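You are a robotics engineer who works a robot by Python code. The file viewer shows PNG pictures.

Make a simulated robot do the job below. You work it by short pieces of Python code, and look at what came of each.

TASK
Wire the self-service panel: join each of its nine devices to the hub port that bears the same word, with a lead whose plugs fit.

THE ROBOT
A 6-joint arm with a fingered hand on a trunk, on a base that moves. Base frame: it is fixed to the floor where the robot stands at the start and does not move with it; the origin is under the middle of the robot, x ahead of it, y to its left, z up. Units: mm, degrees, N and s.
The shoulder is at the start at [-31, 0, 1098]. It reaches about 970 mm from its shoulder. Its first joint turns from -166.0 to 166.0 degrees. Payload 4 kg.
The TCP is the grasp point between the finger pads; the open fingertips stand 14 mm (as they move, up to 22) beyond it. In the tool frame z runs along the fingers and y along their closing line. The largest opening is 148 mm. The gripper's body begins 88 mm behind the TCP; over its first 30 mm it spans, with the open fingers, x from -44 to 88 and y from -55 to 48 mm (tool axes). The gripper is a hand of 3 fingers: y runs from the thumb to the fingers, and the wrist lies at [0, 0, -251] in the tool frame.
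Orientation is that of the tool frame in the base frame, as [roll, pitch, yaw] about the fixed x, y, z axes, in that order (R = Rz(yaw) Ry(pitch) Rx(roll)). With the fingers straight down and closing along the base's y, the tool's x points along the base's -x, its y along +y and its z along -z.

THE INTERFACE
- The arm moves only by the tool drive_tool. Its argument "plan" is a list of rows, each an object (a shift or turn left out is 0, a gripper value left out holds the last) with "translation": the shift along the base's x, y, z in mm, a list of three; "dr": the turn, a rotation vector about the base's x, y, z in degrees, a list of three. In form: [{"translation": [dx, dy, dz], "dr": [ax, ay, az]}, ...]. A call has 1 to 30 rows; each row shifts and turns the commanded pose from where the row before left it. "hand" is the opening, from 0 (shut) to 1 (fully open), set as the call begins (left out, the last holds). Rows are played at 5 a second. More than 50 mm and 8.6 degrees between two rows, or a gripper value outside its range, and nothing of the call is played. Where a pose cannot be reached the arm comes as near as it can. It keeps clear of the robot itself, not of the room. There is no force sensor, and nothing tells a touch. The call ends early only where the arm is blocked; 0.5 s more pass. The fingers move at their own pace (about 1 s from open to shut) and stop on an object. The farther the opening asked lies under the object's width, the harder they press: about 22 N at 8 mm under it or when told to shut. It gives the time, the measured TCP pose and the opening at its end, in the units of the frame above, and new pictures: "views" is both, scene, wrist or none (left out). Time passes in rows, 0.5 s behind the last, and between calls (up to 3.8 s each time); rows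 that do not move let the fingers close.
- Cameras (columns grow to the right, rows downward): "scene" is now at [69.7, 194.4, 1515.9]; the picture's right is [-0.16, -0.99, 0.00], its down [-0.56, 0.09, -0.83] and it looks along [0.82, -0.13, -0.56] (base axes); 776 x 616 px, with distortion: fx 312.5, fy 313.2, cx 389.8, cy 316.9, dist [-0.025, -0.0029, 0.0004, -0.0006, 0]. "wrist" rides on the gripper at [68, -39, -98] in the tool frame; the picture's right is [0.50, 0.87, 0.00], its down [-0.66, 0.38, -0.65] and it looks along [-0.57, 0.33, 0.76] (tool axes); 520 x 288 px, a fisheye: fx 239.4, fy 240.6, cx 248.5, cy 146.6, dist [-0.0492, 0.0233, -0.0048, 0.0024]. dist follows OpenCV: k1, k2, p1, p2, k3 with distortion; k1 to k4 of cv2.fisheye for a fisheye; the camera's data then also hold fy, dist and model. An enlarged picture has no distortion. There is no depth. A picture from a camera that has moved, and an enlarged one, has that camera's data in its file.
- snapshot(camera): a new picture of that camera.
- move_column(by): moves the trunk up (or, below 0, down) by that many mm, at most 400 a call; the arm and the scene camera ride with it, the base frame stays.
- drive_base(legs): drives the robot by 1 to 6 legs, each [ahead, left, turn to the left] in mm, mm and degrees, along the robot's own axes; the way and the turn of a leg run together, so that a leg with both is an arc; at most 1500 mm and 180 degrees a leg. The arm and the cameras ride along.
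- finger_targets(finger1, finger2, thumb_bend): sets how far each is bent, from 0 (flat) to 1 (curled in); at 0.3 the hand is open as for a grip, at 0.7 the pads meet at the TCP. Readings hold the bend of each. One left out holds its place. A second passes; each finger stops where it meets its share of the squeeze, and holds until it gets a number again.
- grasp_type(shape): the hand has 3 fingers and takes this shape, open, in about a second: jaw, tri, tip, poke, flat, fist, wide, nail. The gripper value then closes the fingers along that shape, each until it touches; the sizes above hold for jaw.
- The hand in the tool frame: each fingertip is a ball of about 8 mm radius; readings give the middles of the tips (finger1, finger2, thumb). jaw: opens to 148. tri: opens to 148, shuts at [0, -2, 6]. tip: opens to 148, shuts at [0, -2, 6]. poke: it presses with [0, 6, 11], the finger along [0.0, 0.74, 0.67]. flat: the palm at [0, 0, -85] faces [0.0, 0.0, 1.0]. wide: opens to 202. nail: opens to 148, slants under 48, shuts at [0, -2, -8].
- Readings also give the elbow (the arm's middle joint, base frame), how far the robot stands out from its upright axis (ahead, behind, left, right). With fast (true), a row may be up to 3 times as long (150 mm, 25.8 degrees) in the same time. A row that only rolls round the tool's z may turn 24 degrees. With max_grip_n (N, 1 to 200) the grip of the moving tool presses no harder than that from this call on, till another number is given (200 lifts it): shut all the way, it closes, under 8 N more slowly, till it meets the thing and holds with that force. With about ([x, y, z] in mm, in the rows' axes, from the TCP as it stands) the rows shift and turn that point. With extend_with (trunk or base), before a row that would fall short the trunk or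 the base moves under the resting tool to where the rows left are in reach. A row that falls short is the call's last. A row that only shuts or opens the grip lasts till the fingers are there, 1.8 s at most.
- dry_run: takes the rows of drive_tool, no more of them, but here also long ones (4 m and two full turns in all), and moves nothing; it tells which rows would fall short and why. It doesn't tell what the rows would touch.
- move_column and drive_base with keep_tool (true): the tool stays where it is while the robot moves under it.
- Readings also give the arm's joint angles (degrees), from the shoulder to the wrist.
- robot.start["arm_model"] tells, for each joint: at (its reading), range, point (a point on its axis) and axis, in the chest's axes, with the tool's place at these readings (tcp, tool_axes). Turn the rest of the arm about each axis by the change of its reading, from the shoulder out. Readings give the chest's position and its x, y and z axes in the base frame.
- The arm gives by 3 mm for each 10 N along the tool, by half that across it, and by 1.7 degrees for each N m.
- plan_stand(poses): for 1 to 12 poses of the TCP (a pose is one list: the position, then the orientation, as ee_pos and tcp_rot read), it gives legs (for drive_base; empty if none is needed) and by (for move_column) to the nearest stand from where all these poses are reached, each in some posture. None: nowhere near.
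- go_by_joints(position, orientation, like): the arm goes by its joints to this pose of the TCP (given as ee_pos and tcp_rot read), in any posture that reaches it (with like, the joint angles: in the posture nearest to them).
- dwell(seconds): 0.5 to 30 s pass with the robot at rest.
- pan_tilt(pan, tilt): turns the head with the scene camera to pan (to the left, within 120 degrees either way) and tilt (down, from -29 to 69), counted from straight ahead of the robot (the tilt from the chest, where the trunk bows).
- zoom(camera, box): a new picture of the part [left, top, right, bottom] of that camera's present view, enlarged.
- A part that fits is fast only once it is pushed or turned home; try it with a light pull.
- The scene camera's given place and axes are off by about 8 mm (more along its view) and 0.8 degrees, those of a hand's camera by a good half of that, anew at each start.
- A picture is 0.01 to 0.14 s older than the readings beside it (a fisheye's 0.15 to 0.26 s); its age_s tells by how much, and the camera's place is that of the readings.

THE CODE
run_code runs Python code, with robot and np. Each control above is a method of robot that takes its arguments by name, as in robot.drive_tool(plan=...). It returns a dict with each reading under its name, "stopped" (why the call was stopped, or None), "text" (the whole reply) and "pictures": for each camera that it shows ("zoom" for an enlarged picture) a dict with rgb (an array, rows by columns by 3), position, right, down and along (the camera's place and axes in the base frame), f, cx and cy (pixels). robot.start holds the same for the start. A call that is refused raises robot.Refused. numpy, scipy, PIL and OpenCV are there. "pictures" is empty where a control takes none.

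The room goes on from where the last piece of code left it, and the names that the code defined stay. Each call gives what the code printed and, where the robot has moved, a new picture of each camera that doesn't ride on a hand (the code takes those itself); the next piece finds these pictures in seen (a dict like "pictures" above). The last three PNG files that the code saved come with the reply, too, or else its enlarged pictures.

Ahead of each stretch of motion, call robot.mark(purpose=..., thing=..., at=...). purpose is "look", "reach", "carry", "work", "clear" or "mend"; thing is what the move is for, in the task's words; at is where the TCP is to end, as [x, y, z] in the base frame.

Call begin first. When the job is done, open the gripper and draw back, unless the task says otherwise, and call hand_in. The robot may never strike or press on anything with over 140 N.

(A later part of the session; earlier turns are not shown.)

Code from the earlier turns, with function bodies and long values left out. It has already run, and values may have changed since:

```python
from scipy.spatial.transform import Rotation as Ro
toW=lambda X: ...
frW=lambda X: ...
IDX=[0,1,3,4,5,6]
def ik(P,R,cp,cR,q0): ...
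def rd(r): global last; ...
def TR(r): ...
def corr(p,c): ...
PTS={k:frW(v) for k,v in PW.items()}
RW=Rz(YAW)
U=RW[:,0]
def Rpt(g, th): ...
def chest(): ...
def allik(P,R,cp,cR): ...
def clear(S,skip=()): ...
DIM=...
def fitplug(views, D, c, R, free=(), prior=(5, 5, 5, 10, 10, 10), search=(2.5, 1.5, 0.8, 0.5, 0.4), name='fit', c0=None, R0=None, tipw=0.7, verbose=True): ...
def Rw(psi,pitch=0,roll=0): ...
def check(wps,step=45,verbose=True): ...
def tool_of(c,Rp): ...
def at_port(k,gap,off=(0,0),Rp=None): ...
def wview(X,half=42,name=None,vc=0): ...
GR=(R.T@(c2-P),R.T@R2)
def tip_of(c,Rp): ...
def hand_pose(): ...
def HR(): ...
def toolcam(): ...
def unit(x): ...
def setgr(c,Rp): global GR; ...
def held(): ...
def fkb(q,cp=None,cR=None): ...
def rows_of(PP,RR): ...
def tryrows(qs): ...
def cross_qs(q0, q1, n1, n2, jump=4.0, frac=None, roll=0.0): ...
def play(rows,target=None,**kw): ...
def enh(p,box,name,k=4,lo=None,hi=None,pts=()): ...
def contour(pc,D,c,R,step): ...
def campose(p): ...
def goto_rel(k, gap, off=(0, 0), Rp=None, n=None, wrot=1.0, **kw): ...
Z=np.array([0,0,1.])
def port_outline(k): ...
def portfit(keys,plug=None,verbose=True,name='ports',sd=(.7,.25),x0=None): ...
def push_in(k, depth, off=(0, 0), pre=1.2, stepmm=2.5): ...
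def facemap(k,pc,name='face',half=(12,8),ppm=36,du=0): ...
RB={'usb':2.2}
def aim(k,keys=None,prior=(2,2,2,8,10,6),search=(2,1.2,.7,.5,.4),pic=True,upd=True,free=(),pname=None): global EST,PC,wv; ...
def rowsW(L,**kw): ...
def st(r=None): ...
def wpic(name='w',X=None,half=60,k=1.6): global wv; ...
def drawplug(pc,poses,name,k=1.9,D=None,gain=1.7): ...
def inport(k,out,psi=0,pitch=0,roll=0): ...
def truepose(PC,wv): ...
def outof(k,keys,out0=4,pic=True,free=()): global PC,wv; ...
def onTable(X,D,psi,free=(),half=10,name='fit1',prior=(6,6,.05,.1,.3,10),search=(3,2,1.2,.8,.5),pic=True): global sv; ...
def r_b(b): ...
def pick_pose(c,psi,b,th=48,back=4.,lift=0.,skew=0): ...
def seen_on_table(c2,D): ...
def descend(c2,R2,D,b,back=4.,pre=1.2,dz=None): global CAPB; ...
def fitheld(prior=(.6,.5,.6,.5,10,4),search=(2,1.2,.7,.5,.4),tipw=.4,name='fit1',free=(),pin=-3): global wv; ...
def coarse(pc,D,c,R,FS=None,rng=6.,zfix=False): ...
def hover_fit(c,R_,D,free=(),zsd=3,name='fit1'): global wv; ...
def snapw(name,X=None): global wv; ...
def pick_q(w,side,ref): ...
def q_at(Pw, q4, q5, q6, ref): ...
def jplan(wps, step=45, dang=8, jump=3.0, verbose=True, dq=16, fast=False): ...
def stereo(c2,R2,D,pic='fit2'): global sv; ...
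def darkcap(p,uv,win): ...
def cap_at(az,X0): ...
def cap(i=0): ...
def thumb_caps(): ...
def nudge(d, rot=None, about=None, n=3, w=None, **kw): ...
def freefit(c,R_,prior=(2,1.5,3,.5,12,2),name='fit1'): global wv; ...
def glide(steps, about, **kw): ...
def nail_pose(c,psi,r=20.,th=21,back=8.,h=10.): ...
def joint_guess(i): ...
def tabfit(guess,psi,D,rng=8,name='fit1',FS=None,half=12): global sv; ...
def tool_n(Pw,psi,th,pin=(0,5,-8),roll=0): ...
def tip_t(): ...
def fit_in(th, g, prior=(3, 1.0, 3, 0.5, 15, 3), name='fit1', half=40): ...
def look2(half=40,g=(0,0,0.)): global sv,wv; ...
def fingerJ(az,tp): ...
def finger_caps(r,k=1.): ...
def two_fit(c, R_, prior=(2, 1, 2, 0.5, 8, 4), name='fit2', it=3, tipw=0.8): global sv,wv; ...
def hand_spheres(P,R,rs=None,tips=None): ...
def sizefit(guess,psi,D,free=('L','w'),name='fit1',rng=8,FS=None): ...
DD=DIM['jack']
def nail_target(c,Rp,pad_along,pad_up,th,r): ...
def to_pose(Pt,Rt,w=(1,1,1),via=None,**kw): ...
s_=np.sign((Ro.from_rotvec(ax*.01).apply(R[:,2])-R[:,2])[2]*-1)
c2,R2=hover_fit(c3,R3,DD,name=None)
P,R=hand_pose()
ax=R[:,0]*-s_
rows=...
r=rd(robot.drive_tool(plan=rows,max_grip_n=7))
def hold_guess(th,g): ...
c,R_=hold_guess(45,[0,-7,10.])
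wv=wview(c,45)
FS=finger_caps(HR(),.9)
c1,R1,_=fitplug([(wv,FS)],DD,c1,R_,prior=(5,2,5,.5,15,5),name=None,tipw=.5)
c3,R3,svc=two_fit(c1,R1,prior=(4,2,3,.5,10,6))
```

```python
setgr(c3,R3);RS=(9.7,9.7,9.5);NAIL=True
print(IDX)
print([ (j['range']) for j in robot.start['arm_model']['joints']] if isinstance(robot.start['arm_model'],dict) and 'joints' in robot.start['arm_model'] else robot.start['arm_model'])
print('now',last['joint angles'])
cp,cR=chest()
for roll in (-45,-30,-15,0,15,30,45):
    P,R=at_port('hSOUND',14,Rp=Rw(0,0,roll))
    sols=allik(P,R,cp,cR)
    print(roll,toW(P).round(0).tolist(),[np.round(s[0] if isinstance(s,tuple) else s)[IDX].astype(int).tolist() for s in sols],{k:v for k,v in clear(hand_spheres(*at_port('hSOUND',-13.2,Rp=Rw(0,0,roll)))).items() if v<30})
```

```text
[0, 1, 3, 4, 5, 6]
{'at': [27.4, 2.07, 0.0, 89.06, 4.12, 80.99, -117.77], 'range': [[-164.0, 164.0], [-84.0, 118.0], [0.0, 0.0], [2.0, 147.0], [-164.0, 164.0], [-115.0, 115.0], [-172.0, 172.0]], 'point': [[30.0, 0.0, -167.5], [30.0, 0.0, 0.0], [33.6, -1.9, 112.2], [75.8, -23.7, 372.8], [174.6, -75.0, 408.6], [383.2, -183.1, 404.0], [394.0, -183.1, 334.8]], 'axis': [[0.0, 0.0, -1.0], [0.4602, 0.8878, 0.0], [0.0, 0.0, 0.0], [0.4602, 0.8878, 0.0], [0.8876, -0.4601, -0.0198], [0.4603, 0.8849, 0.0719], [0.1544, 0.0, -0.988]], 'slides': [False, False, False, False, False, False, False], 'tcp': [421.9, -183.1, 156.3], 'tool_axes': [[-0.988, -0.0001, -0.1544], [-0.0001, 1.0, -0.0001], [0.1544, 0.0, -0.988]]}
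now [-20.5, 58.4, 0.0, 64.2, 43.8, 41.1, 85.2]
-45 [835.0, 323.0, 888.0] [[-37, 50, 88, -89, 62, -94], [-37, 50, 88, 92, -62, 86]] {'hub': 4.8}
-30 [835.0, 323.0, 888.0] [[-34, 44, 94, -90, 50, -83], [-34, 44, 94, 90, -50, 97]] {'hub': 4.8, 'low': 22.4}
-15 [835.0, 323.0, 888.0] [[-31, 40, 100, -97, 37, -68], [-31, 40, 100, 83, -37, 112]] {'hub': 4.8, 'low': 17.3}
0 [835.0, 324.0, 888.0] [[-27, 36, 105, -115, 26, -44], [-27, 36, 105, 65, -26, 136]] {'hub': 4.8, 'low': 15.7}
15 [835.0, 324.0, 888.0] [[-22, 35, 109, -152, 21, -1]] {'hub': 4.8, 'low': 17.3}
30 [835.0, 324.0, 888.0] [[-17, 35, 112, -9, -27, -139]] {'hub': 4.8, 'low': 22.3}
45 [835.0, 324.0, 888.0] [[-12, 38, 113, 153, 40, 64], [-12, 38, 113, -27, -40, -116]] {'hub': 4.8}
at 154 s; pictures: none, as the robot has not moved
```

```python
tg=at_port('hSOUND',10)
def showrows(rows,every=2):
    P,R=TR(last);out=[]
    for i,x in enumerate(rows):
        P=P+np.array(x['translation']);R=Ro.from_rotvec(np.radians(x.get('dr',[0,0,0]))).as_matrix()@R
        if i%every==0 or i==len(rows)-1: out.append((toW(tip_of(P+R@GR[0],R@GR[1])).round().astype(int).tolist(),Ro.from_matrix(RW.T@R@GR[1]).as_euler('xyz',degrees=True).round().astype(int).tolist()))
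    print(out)
pre=at_port('hSOUND',32,off=(4,2))
for side in (1,-1):
    rows=jplan([(*pre,side),(*tg,side)]);showrows(rows)
check([pre,tg])
```

```text
rows 37 max 22 7.9 clear {'hub': 23.2, 'low': 22.0, 'wall': 19.8, 'table': 1.0} q [[-20, 58, 64, 44, 41, 85], [-28, 35, 108, -116, 27, -41], [-26, 37, 104, -115, 26, -45]]
path [[829, 478, 807], [810, 460, 798], [789, 432, 789], [772, 403, 784], [761, 374, 782], [753, 346, 785], [751, 321, 790], [752, 298, 798], [756, 280, 808], [764, 266, 820], [772, 257, 832], [782, 253, 845], [792, 254, 857], [802, 259, 868], [810, 269, 879], [816, 282, 887], [820, 297, 892], [821, 313, 894], [818, 328, 890]]
dry: every row is in reach
[([823, 510, 796], [-1, 13, 89]), ([792, 482, 779], [-5, 21, 101]), ([767, 449, 767], [-6, 29, 114]), ([747, 414, 760], [-5, 37, 128]), ([733, 377, 757], [-2, 43, 145]), ([726, 341, 759], [5, 48, 164]), ([725, 307, 765], [15, 50, -174]), ([730, 277, 774], [24, 49, -153]), ([740, 252, 787], [32, 45, -132]), ([755, 233, 802], [37, 40, -115]), ([771, 222, 818], [39, 33, -99]), ([790, 218, 834], [39, 26, -85]), ([808, 221, 851], [36, 19, -72]), ([825, 231, 866], [33, 13, -59]), ([840, 247, 879], [27, 7, -46]), ([851, 267, 889], [21, 3, -33]), ([858, 291, 895], [13, 0, -20]), ([859, 316, 895], [4, -1, -6]), ([878, 323, 889], [0, 0, 0])]
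rows 14 max 22 7.5 clear {'hub': -2.5, 'low': 22.0, 'wall': 19.8, 'table': 22.2} q [[-20, 58, 64, 44, 41, 85], [-28, 35, 108, 64, -27, 139], [-26, 37, 104, 65, -26, 135]]
path [[829, 478, 807], [827, 474, 811], [823, 460, 818], [816, 439, 830], [823, 413, 845], [819, 380, 865], [818, 343, 886], [839, 324, 888]]
dry: every row is in reach
[([834, 515, 801], [1, 12, 82]), ([840, 503, 806], [1, 13, 68]), ([843, 480, 816], [1, 13, 52]), ([841, 449, 829], [1, 12, 38]), ([855, 415, 850], [-3, 8, 27]), ([856, 371, 874], [-2, 3, 13]), ([858, 327, 890], [0, 0, 0]), ([878, 323, 889], [0, 0, 0])]
rows 13 ikerr 66.2 clear {'hub': 1.0, 'low': 10.9, 'wall': 19.8, 'table': 19.1} qend [-17.  34. 102. 164.   3.  29.] max dq [ 1.  5.  9. 39.  7. 33.] min|q5| 3
at 154 s; pictures: scene
```

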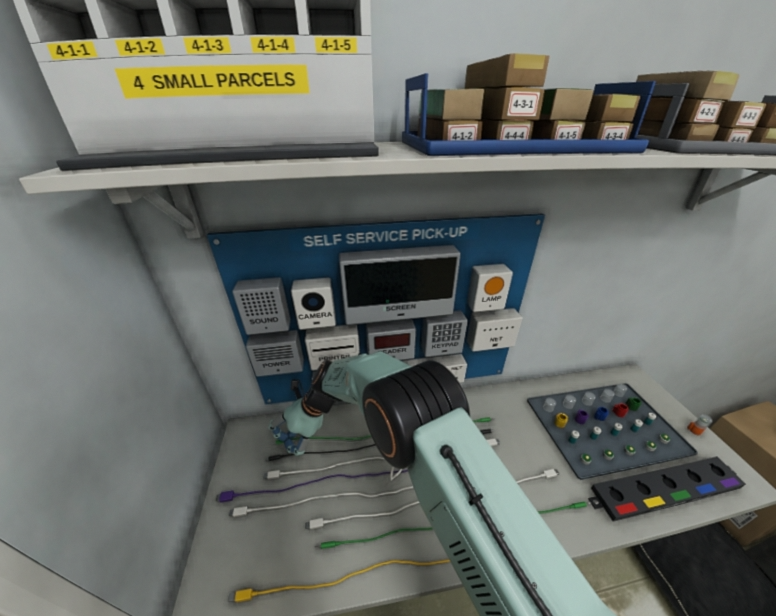

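```python
mid=tool_of(frW([792,455,838]),Rw(58,8))
pre=at_port('hSOUND',40,off=(8,0),Rp=Rw(3))
rows=jplan([(*mid,1),(*pre,-1),(*tg,-1)]);showrows(rows)
```

```text
rows 16 max 29 7.1 clear {'hub': 20.5, 'low': 17.4, 'wall': 19.8, 'table': 22.2} q [[-20, 58, 64, 44, 41, 85], [-23, 42, 97, 89, 16, 62], [-28, 34, 110, 57, -27, 143], [-26, 37, 104, 65, -26, 135]]
path [[829, 478, 807], [814, 499, 836], [802, 484, 847], [780, 438, 837], [773, 399, 833], [784, 363, 839], [793, 343, 855], [805, 331, 878], [839, 324, 888]]
dry: every row is in reach
[([826, 526, 813], [0, 8, 85]), ([820, 534, 846], [2, 1, 74]), ([810, 497, 840], [3, 5, 61]), ([799, 446, 825], [0, 13, 49]), ([812, 400, 825], [-7, 16, 38]), ([823, 367, 838], [-7, 13, 24]), ([837, 344, 862], [-5, 7, 12]), ([859, 328, 890], [0, 0, 2]), ([878, 323, 889], [0, 0, 0])]
at 154 s; pictures: scene
```

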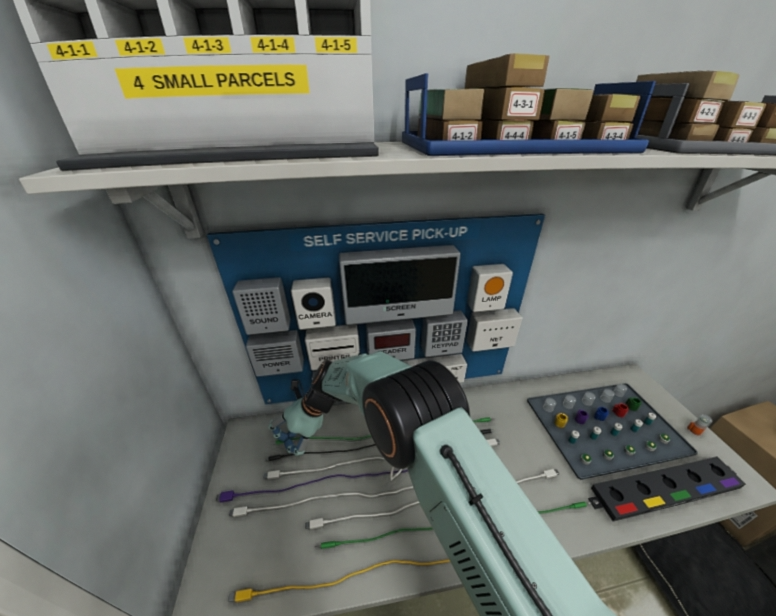

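```python
def qnow():
    cp,cR=chest();return ik(*TR(last),cp,cR,np.array(last['joint angles']))[0]
def via_q(q0,q1,f,off):
    q=q0*(1-f)+q1*f;P=fkb(q)[0];return q_at(toW(P)+np.array(off,float),q[4],q[5],q[6],q)
q0=qnow();q1=pick_q(pre,-1,q0)
rows=jplan([via_q(q0,q1,.35,(-24,4,8)),q1,(*tg,-1)]);showrows(rows)
```

```text
rows 14 max 22 7.5 clear {'hub': 3.3, 'low': 22.0, 'wall': 19.8, 'table': 22.2} q [[-20, 58, 64, 44, 41, 85], [-24, 47, 84, 48, 18, 105], [-28, 34, 110, 57, -27, 143], [-26, 37, 104, 65, -26, 135]]
path [[829, 478, 807], [823, 477, 818], [817, 464, 829], [814, 441, 839], [827, 411, 852], [822, 378, 867], [813, 341, 885], [839, 324, 888]]
dry: every row is in reach
[([832, 517, 804], [1, 12, 82]), ([835, 507, 817], [2, 13, 68]), ([839, 484, 826], [2, 13, 53]), ([844, 449, 837], [1, 11, 38]), ([859, 412, 855], [-3, 7, 27]), ([856, 369, 875], [-2, 3, 14]), ([859, 327, 889], [0, 0, 1]), ([878, 323, 889], [0, 0, 0])]
at 154 s; pictures: scene
```

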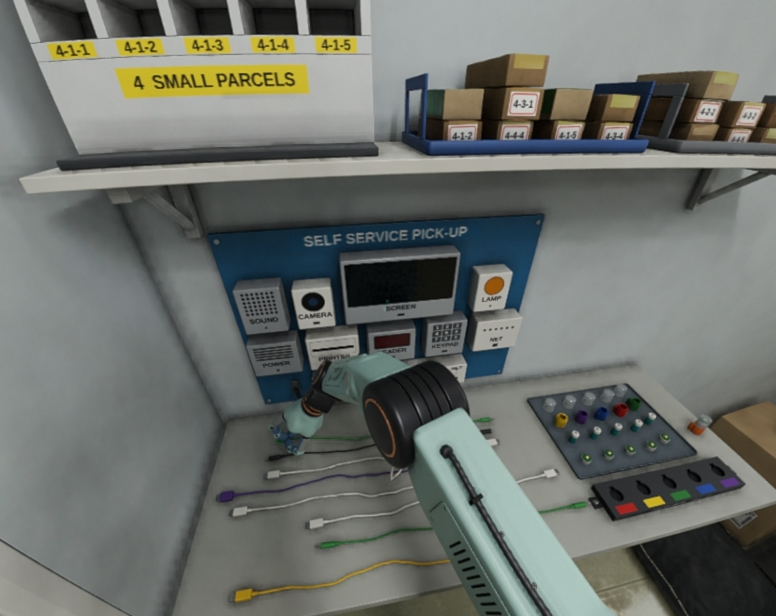

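```python
def pathclear(rows):
    P,R=TR(last);mn={}
    for x in rows:
        for k in range(3):
            P=P+np.array(x['translation'])/3;R=Ro.from_rotvec(np.radians(x.get('dr',[0,0,0]))/3).as_matrix()@R
            for kk,v in clear(hand_spheres(P,R)).items(): mn[kk]=min(mn.get(kk,1e9),v)
    return mn
rows=jplan([via_q(q0,q1,.45,(-48,4,4)),q1,(*tg,-1)]);showrows(rows);pc_=pathclear(rows);print(pc_)
if min(pc_.values())>14:
    robot.mark(purpose='carry',thing='green lead, plug for hub SOUND',at=tg[0].tolist())
    r=play(rows,tg,max_grip_n=10);print(r['fingertips'])
    aim('hSOUND',pname='ports')
```

```text
rows 14 max 23 7.5 clear {'hub': 20.8, 'low': 22.0, 'wall': 19.8, 'table': 22.2} q [[-20, 58, 64, 44, 41, 85], [-26, 43, 92, 50, 11, 111], [-28, 34, 110, 57, -27, 143], [-26, 37, 104, 65, -26, 135]]
path [[829, 478, 807], [807, 479, 817], [795, 465, 827], [791, 440, 836], [808, 410, 849], [811, 377, 865], [811, 341, 884], [839, 324, 888]]
dry: every row is in reach
[([824, 518, 804], [1, 12, 83]), ([814, 508, 814], [3, 14, 68]), ([816, 484, 823], [3, 14, 53]), ([823, 448, 834], [2, 13, 38]), ([844, 412, 852], [-3, 8, 27]), ([849, 369, 873], [-2, 4, 14]), ([858, 327, 889], [0, 0, 1]), ([878, 323, 889], [0, 0, 0])]
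{'hub': 19.8, 'low': 27.1, 'up': 60.1, 'wall': 23.1, 'shelf': 330.2, 'table': 23.4, 'lwall': 159.1, 'tray': 473.3}
t 156.8 at [838.5 323.5 887.6] err [-0.9 -0.2 -0.3] [-0.15, 0.33, 0.08] q [-26.  37. 104.  67. -25. 134.] bend [0.74, 0.74, 0.88]
[[8.1, 2.3, -7.9], [-8.9, 3.5, -8.1], [0.2, -7.2, -10.9]]
ports [('hSOUND', 30), ('hSCREEN', 44)] corr [1.54, -0.24, -0.79, 0.13, 0.22, 0.41] bias -0.48 rms 0.56
tips in plug [[-22.0, -7.5, 3.8], [-22.1, 9.2, 0.9]] change [2.4, 0.8, 0.8] [7.4, -1.8, 1.2]
tip - port [-8.25, 0.19, -1.15] rpy [7.1, -1.3, 0.8]
at 157 s; pictures: scene, ports.png, aim.png
```

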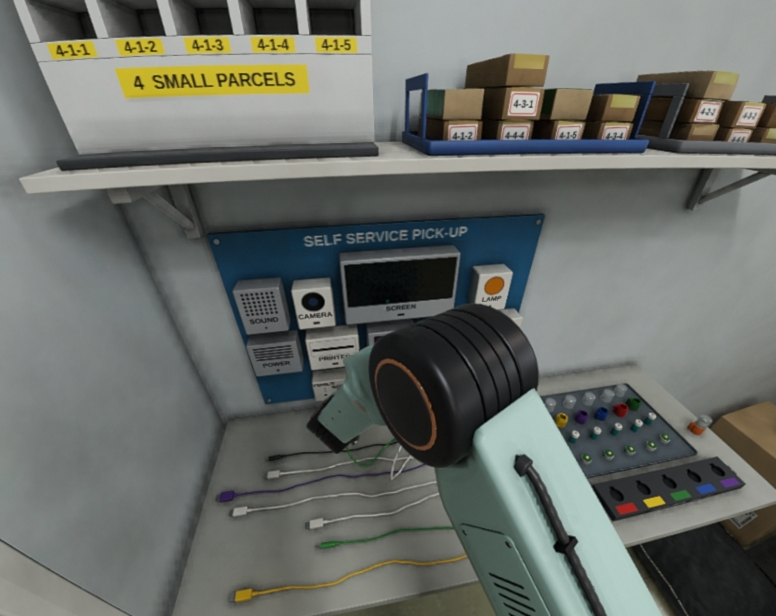

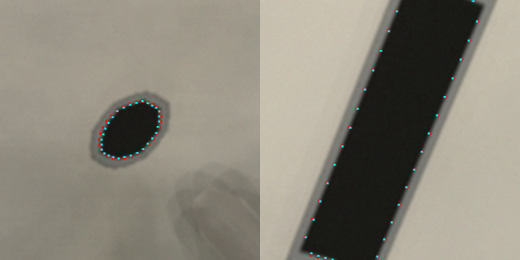

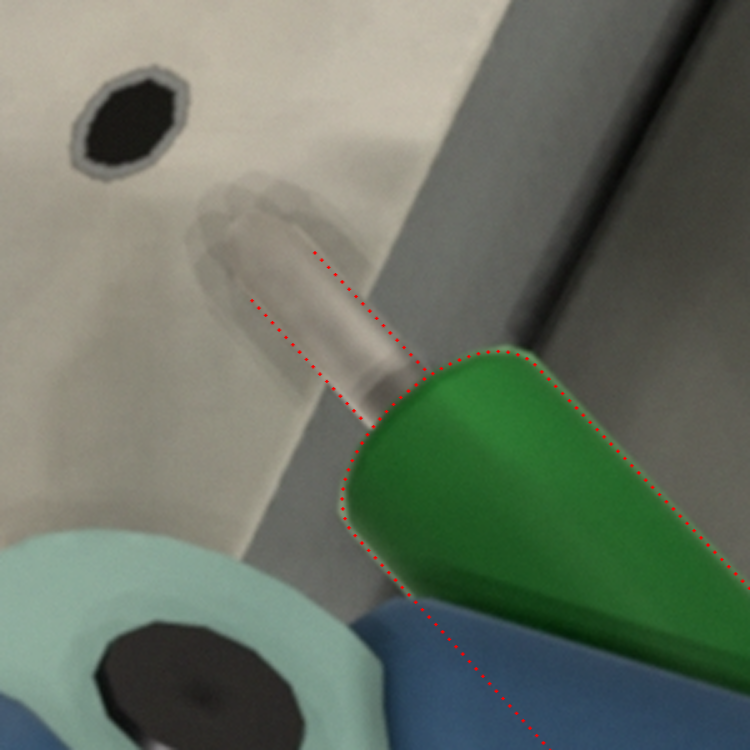

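```python
def unroll(Rp):
    x=Rp[:,0];y=unit(np.cross(Z,x));return np.c_[x,y,np.cross(x,y)]
c,R_=held();setgr(c,unroll(R_))
aim('hSOUND',prior=(2,1.2,2,.1,5,3),pic=False)
robot.mark(purpose='work',thing='green lead, plug into hub SOUND',at=(TR(last)[0]+U*14).tolist())
push_in('hSOUND',6.0,pre=2.0,stepmm=2.0);print(last['fingertips'])
aim('hSOUND',keys=['hSCREEN','hPOWER'],prior=(3,1.2,2,.1,5,3))
```

```text
ports [('hSOUND', 30), ('hSCREEN', 44)] corr [1.55, -0.26, -0.75, 0.12, 0.21, 0.41] bias -0.49 rms 0.57
tips in plug [[-22.9, -8.4, 3.1], [-22.8, 8.6, 2.3]] change [0.8, 0.7, -0.9] [0.0, 1.6, 0.7]
tip - port [-7.45, 1.3, -2.82] rpy [-0.1, 0.3, 1.5]
pushed [13.5, -1.3, 2.8] None [0.74, 0.74, 0.89]
[[8.5, 4.4, -8.6], [-8.7, 4.2, -7.9], [0.6, -5.9, -11.5]]
ports [('hSCREEN', 44)] corr [0.56, 0.03, -0.64, 0.1, 0.18, 0.2] bias -0.48 rms 0.56
tips in plug [[-23.6, -8.9, 2.4], [-22.2, 8.2, 2.0]] change [-1.1, -0.2, 0.0] [0.0, -0.8, -1.1]
tip - port [1.39, 0.33, -0.1] rpy [-0.2, -0.4, 0.7]
at 158 s; pictures: scene, aim.png
```

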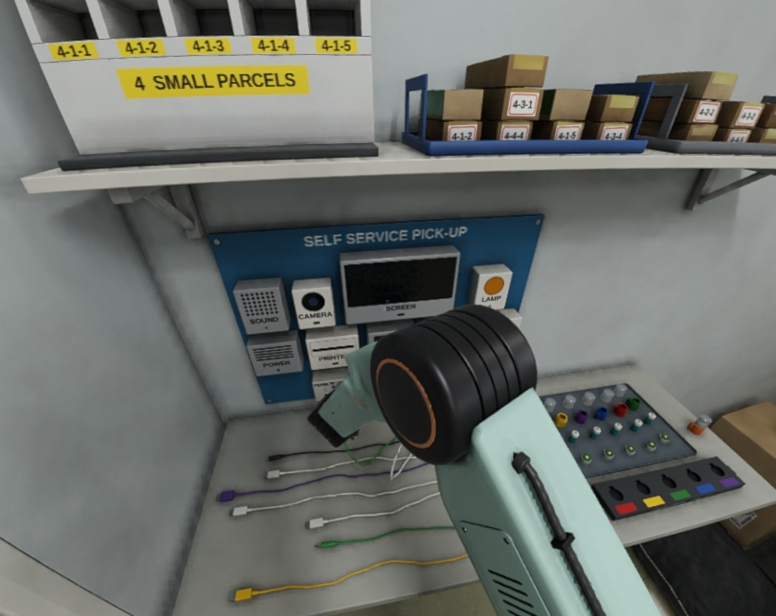

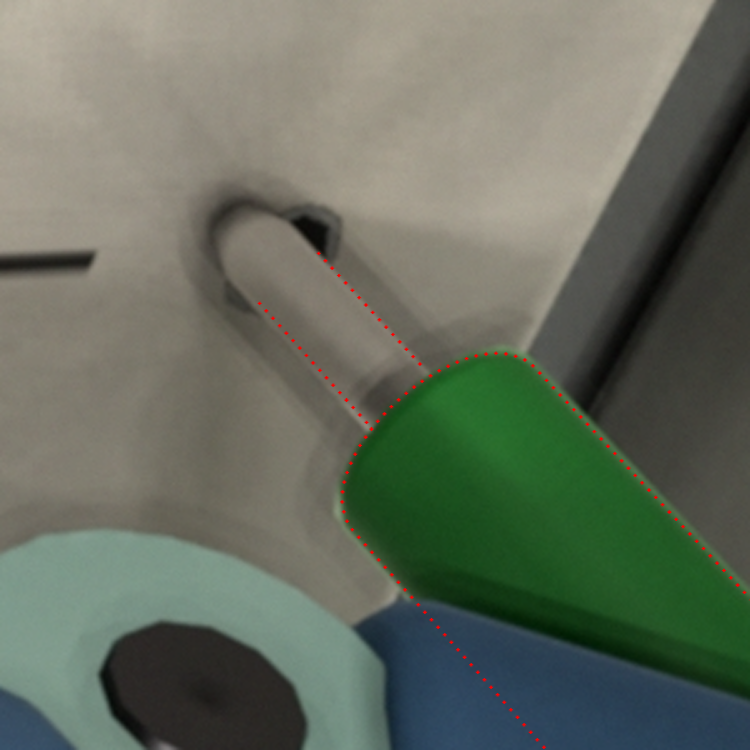

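```python
vc=portfit(['hSOUND','hSCREEN'],held(),name='ports');wv=wview(PTS['hSOUND']-U*5,30);PC=corr(wv,vc)
facemap('hSOUND',PC,half=(9,8),ppm=50)
print('ray',toW(unit(PTS['hSOUND']-PC['position'])),np.linalg.norm(PTS['hSOUND']-PC['position']))
enh(wv,(120,120,400,400),'a',4,5,160)
print(toW(last['ee_pos']),toW(hand_pose()[0]))
```

```text
ports [('hSOUND', 9), ('hSCREEN', 44)] corr [0.65, 0.16, -1.02, 0.06, 0.1, 0.27] bias -0.4 rms 0.57
ray [ 0.6  0.5 -0.7] 143.05488256905568
[848.3 322.1 890. ] [848.3 322.2 889.4]
at 158 s; pictures: ports.png, face.png, a.png
```

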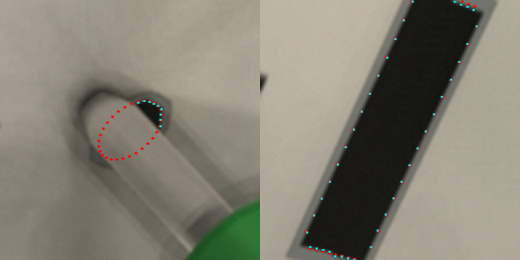

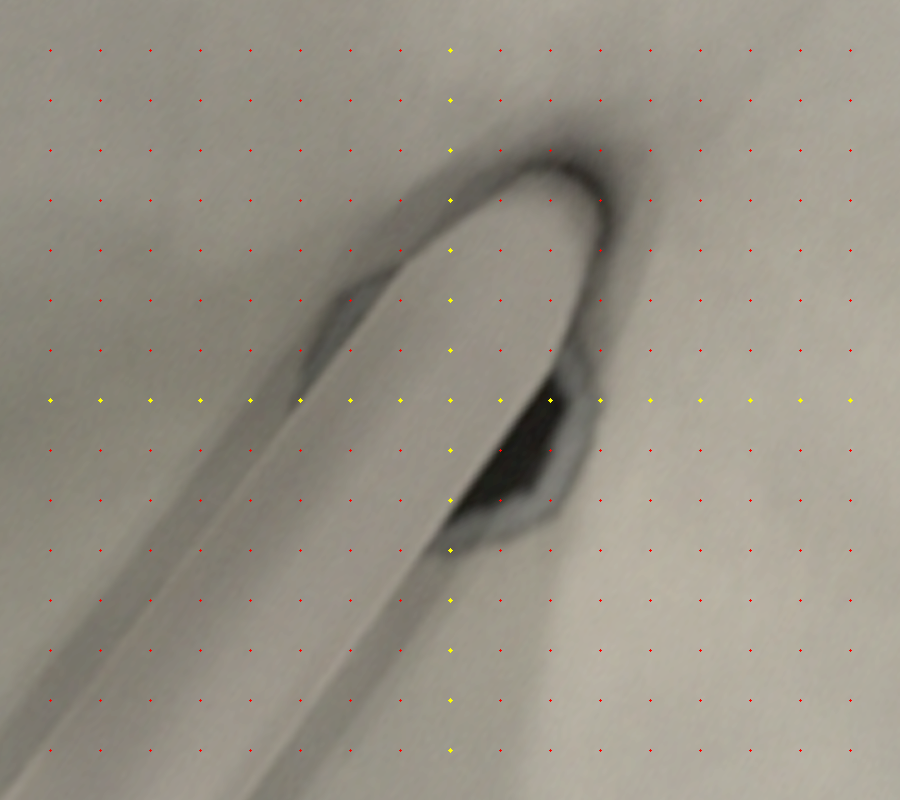

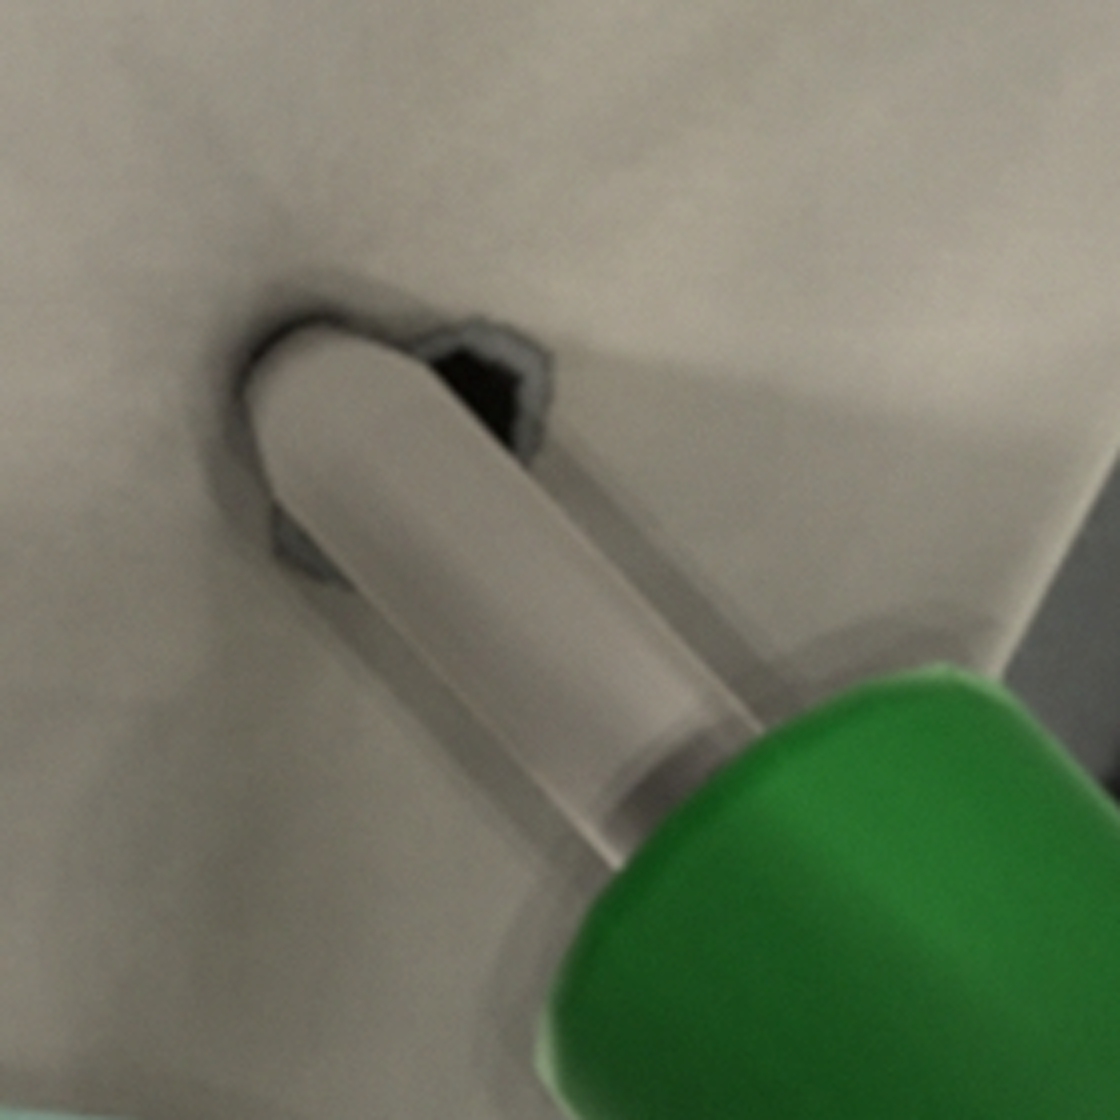

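```python
def gr_from(g,th,skew):
    d=np.array([np.sin(np.radians(skew)),-np.cos(np.radians(th))*np.cos(np.radians(skew)),np.sin(np.radians(th))*np.cos(np.radians(skew))])
    y=np.array([-1.,0,0]);y=unit(y-d*(d@y));return np.array(g,float),np.c_[d,y,np.cross(d,y)]
print(Rpt(-90,45).T.round(2))
GR=gr_from([-0.21,-9.12,7.97],45.5,-2.0);G0=GR;GR=(GR[0]+GR[1][:,0]*2.5,GR[1]);RB['jack']=0
aim('hSOUND',keys=['hSOUND','hSCREEN'],prior=(3,.02,2,.05,5,.05),free=('w',),upd=False)
p1,r1=campose(PC);P_,R_t=truepose(PC,wv) if False else (None,None)
```

```text
[[ 0.  -1.   0. ]
 [-0.7 -0.  -0.7]
 [ 0.7  0.  -0.7]]
fit c [861.1, 322.06, 891.84] rpy [-0.3, -1.9, 0.2] {'w': 9.9} n [73] sd [0.1, 0.02, 0.1, 0.08, 0.44, 0.05]
ports [('hSOUND', 9), ('hSCREEN', 44)] corr [0.66, 0.16, -0.99, 0.06, 0.09, 0.28] bias -0.39 rms 0.54
tips in plug [[-22.2, -8.0, 1.3], [-21.0, 9.2, 0.9]] change [-1.8, 0.0, 1.7] [-0.0, -2.4, -0.0]
tip - port [-1.26, -2.42, 4.01] rpy [-0.3, -1.8, 0.0]
at 158 s; pictures: aim.png
```

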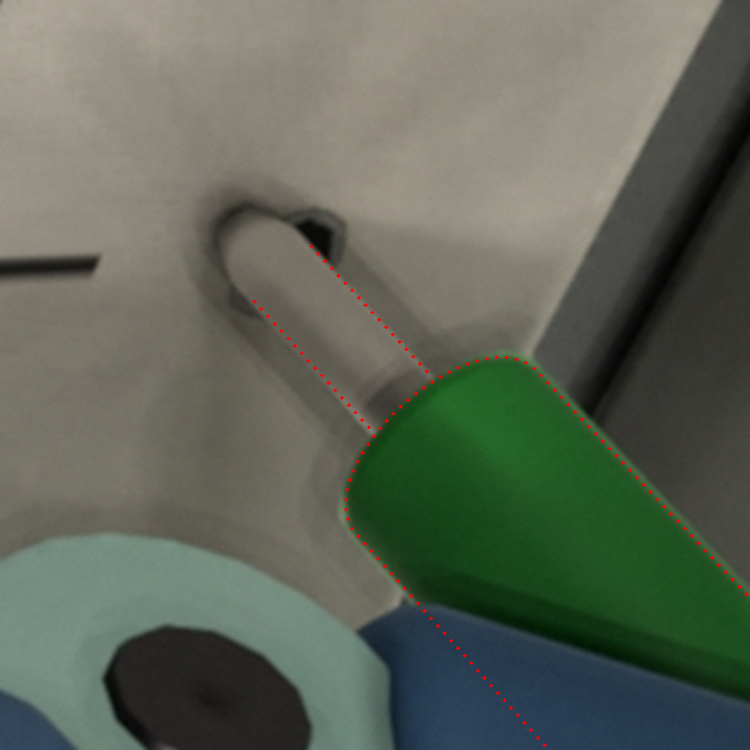

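```python
RB['jack']=.7;DIM['jack'].update(Lt=14.,cut=2.6);DD=DIM['jack']
def aimr(k,keys=None,upd=True,**kw):
    # round plug: keep it in its known plane between the fingers
    return aim(k,keys=keys,prior=(3,.02,2,.05,5,.05),free=('w',),upd=upd,**kw)
robot.mark(purpose='mend',thing='green lead, plug into hub SOUND',at=(TR(last)[0]+frW([-2,1.9,-3.7])).tolist())
rowsW([[-4.5,0,0],[-1.5,1.9,-4.1]]);print(last['fingertips'])
aimr('hSOUND')
```

```text
t 159.2 None [0.74, 0.74, 0.88]
[[8.5, 4.4, -8.6], [-8.7, 4.2, -7.9], [0.2, -7.7, -11.4]]
fit c [860.77, 323.39, 888.28] rpy [-0.2, -2.8, 0.1] {'w': 9.83} n [73] sd [0.1, 0.02, 0.1, 0.08, 0.42, 0.05]
ports [('hSOUND', 12), ('hSCREEN', 44)] corr [0.54, -0.57, -0.98, 0.22, 0.06, 0.33] bias -0.51 rms 0.58
tips in plug [[-23.0, -8.0, 1.2], [-21.7, 9.2, 0.8]] change [-1.0, 0.0, 2.1] [-0.0, -3.1, 0.0]
tip - port [0.43, -1.53, 0.38] rpy [-0.2, -2.7, -0.3]
at 159 s; pictures: scene, aim.png
```

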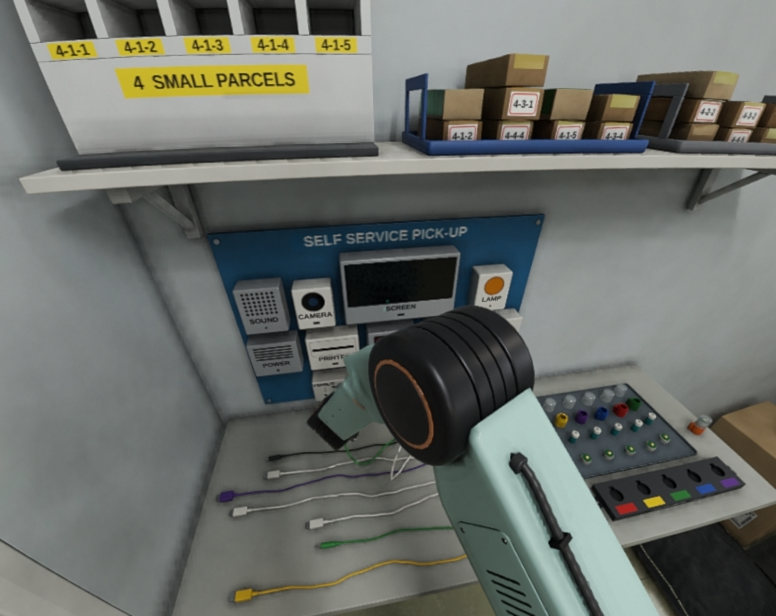

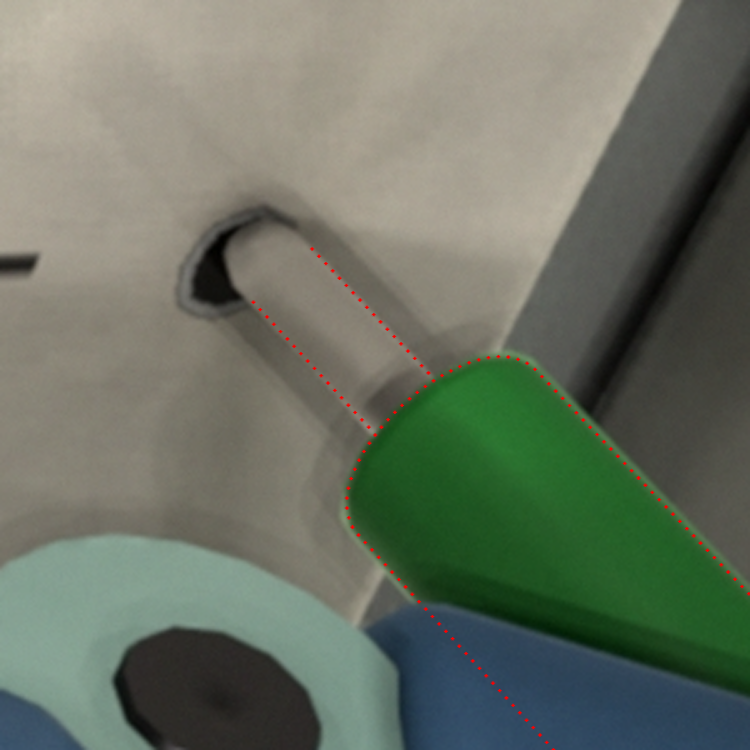

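```python
robot.mark(purpose='work',thing='green lead, plug into hub SOUND',at=(TR(last)[0]+U*13).tolist())
p0=toW(hand_pose()[0])
rowsW([[0,1.4,-.3],[2,0,0],[3,0,0],[3,0,0]]);print(last['fingertips'],toW(hand_pose()[0])-p0)
aimr('hSOUND',keys=['hSCREEN','hSOUND'])
```

```text
t 160.2 None [0.74, 0.74, 0.88]
[[8.5, 4.4, -8.6], [-8.7, 4.2, -7.9], [0.2, -7.7, -11.4]] [4.4 2.  0.2]
fit c [865.47, 325.39, 888.05] rpy [-0.2, -1.4, 0.2] {'w': 9.93} n [75] sd [0.1, 0.02, 0.1, 0.08, 0.4, 0.05]
ports [('hSCREEN', 44), ('hSOUND', 11)] corr [1.35, 0.03, -1.39, 0.07, 0.14, 0.36] bias -0.4 rms 0.58
tips in plug [[-23.3, -8.0, 1.1], [-22.1, 9.2, 0.7]] change [0.3, -0.0, -0.4] [-0.0, 1.4, -0.0]
tip - port [3.77, 0.48, -0.76] rpy [-0.2, -1.1, -0.1]
at 160 s; pictures: scene, aim.png
```

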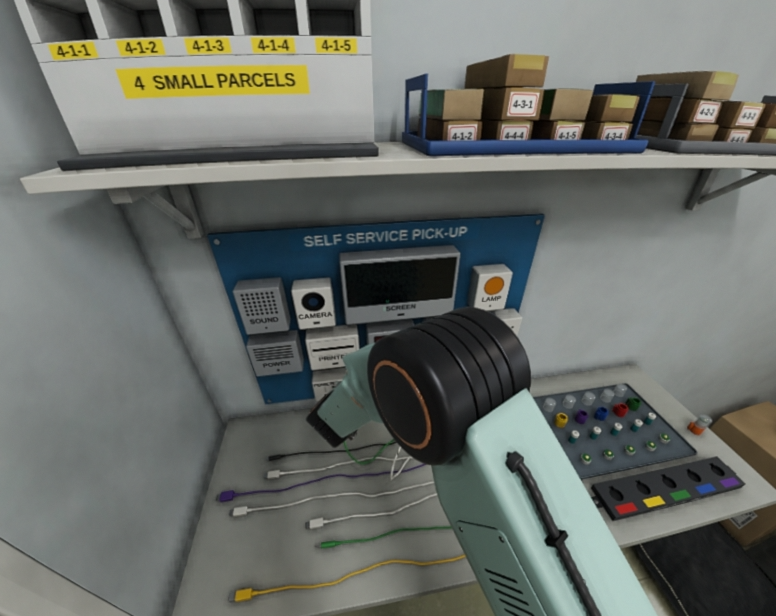

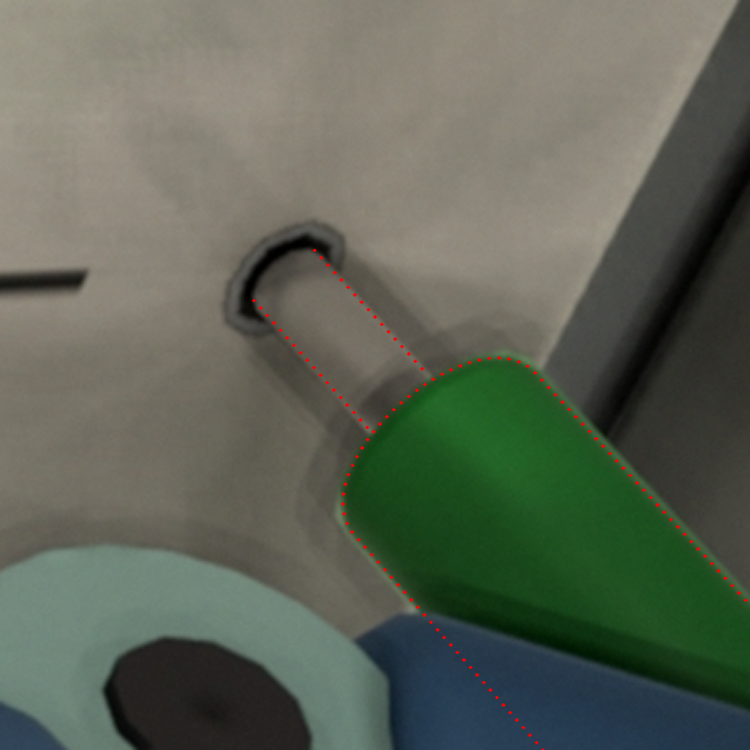

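```python
p0=toW(hand_pose()[0])
rowsW([[3,0,0],[3,0,0],[3,0,0]],max_grip_n=18);print(last['fingertips'],toW(hand_pose()[0])-p0)
aimr('hSOUND',keys=['hSCREEN'])
```

```text
t 161.1 None [0.74, 0.74, 0.88]
[[8.3, 4.3, -8.3], [-8.8, 5.3, -8.0], [0.3, -5.3, -11.1]] [ 4.5 -0.5  1.8]
fit c [868.79, 324.92, 889.22] rpy [-0.1, -1.0, 0.2] {'w': 9.96} n [75] sd [0.1, 0.02, 0.1, 0.08, 0.44, 0.05]
ports [('hSCREEN', 44)] corr [1.19, -0.12, -0.45, 0.13, 0.35, 0.24] bias -0.38 rms 0.58
tips in plug [[-21.8, -7.8, 1.4], [-21.7, 9.3, 0.5]] change [-1.2, -0.0, -0.6] [-0.0, 0.2, -0.0]
tip - port [7.39, 0.29, -0.78] rpy [-0.4, -0.7, -0.0]
at 161 s; pictures: scene, aim.png
```

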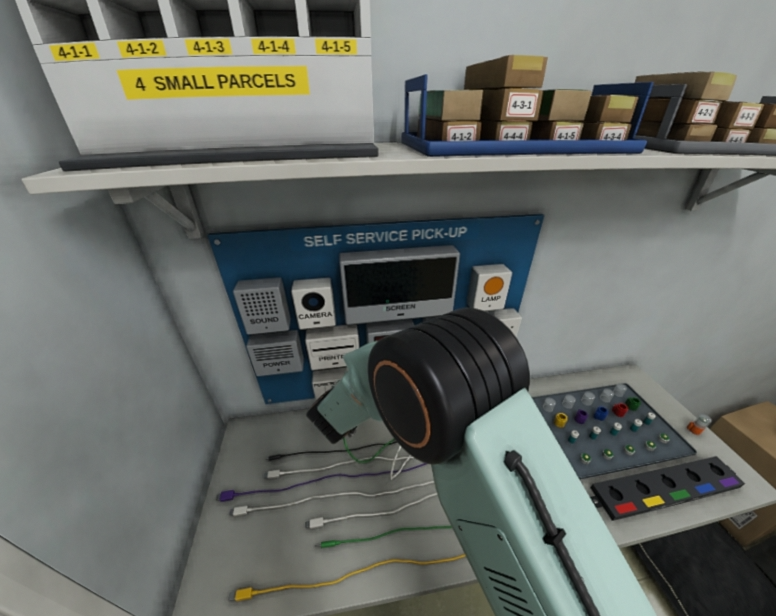

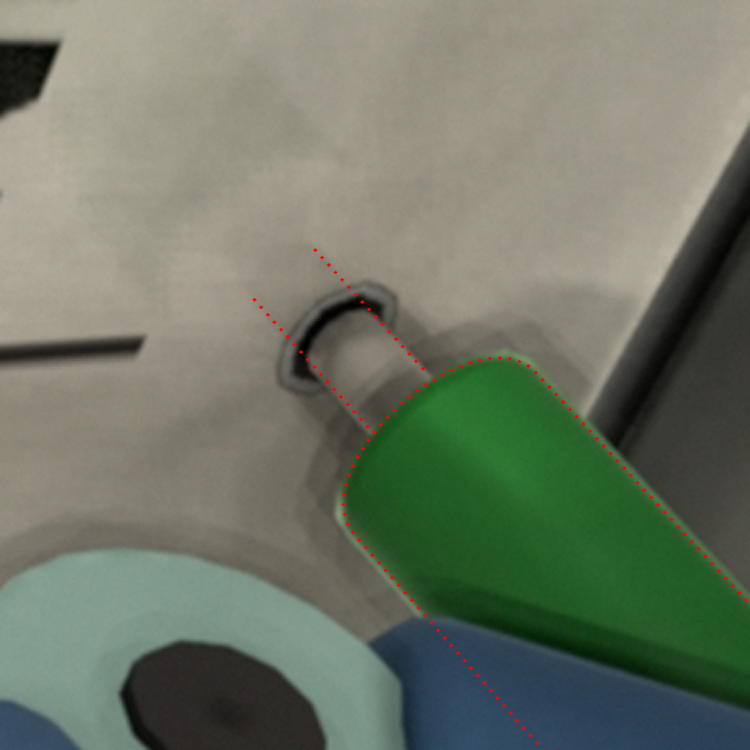

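```python
p0=toW(hand_pose()[0])
rowsW([[3,0,-.4],[3,0,-.4],[2.5,0,-.2]]);print(last['fingertips'],toW(hand_pose()[0])-p0)
aimr('hSOUND',keys=['hSCREEN'])
```

```text
t 162.0 None [0.74, 0.74, 0.88]
[[8.7, 6.7, -8.6], [-9.0, 7.6, -9.6], [0.3, -2.3, -11.8]] [ 2.9  0.3 -0.9]
fit c [872.01, 325.29, 887.71] rpy [-0.2, -1.1, 0.3] {'w': 9.95} n [73] sd [0.15, 0.03, 0.09, 0.09, 0.47, 0.05]
ports [('hSCREEN', 44)] corr [0.85, -0.2, -0.86, 0.17, 0.22, 0.29] bias -0.49 rms 0.6
tips in plug [[-24.0, -8.1, 0.7], [-24.7, 9.6, 0.7]] change [0.3, -0.0, -0.6] [-0.0, -0.2, -0.0]
tip - port [10.99, 0.63, -1.5] rpy [-0.4, -0.9, 0.1]
at 162 s; pictures: scene, aim.png
```

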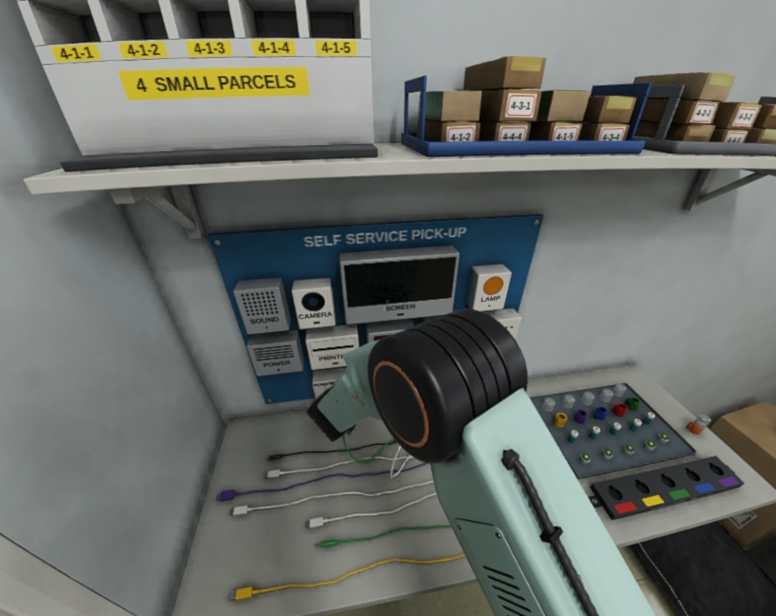

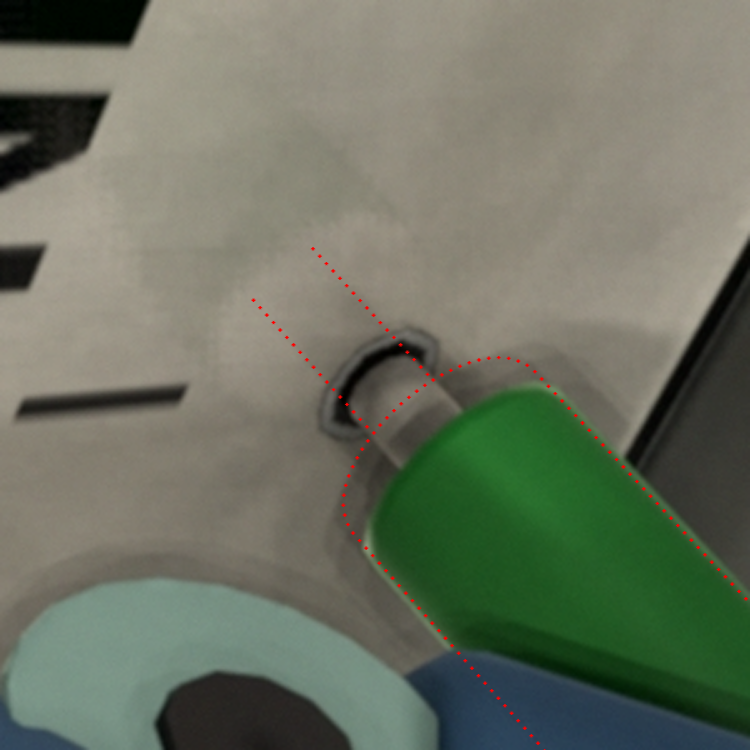

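```python
def outr(k,keys,out0,name='out'):
    # round plug in its socket: fit only the depth, the hole fixes the rest
    global wv,PC
    vc=portfit(keys,None,name=None,verbose=False);wv=wview(PTS[k]-U*10,34);PC=corr(wv,vc)
    c,R=inport(k,out0);drawplug(PC,[(c,R)],name,k=2.2,D=dict(DD,Lt=out0))
    P,R=truepose(PC,wv);print('TCP - port',toW(P-PTS[k]).round(1).tolist(),np.degrees(toW(Ro.from_matrix(R@(RW@Rpt(-90,45)).T).as_rotvec())).round(1).tolist())
outr('hSOUND',['hSCREEN','hSOUND'],6.0)
print(toW(last['ee_pos']))
```

```text
TCP - port [-30.3, 0.3, -1.7] [-0.3, 0.3, -2.0]
[858.4 326.5 886.8]
at 162 s; pictures: out.png
```

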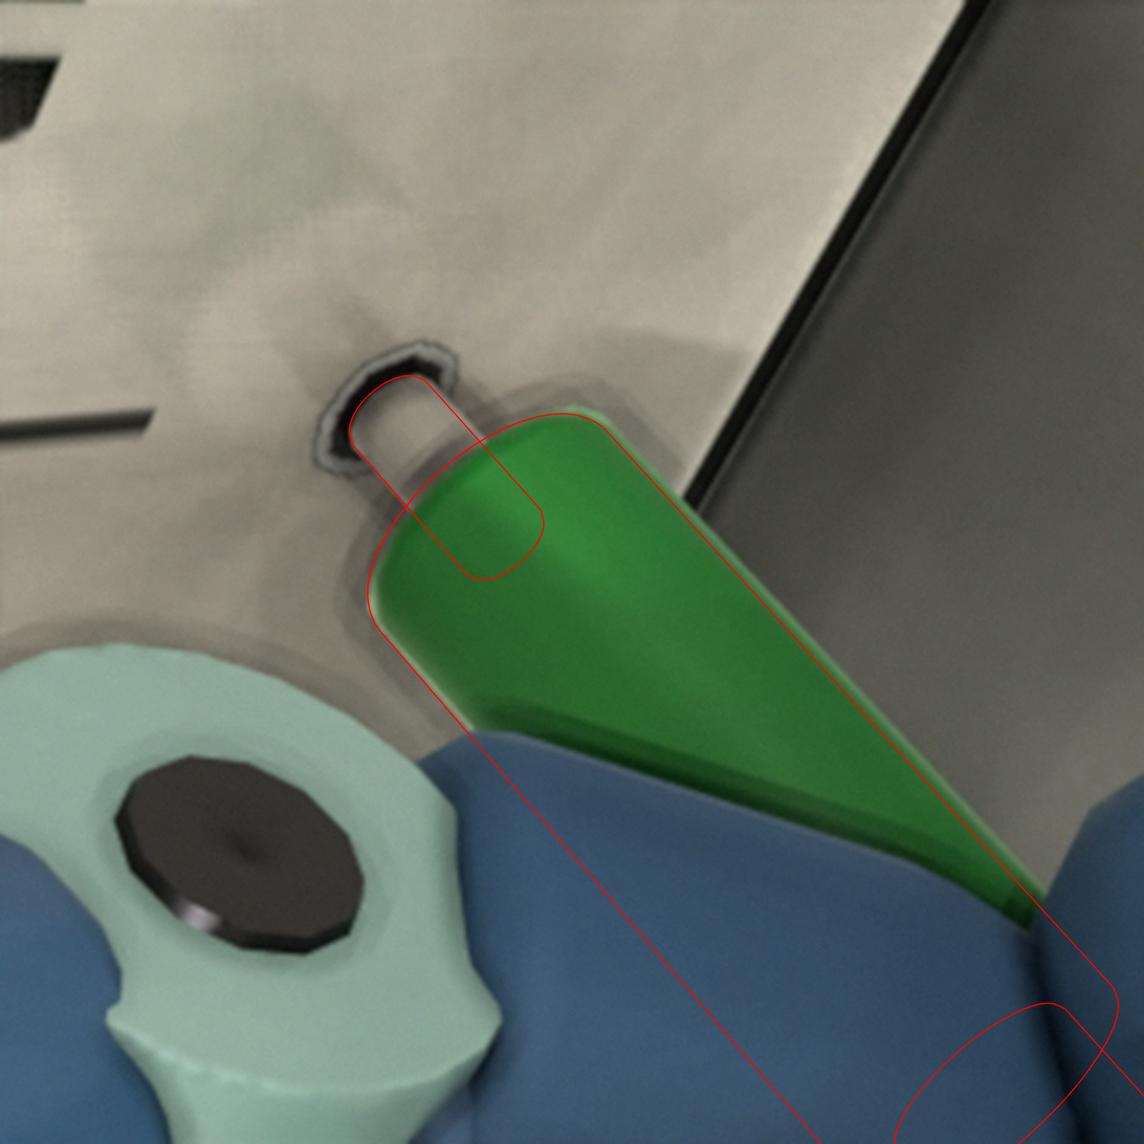

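```python
p0=toW(hand_pose()[0])
rowsW([[0,0,-1.5],[0,0,-1.5],[0,0,0]]);print(last['fingertips'],toW(hand_pose()[0])-p0)
outr('hSOUND',['hSCREEN','hSOUND'],6.0)
```

```text
t 162.7 None [0.74, 0.74, 0.89]
[[8.7, 6.7, -8.6], [-9.0, 7.6, -9.6], [0.3, -4.5, -12.1]] [ 0.3 -1.3 -0.3]
TCP - port [-29.5, 0.4, -2.1] [-0.1, 0.1, -2.0]
at 163 s; pictures: scene, out.png
```

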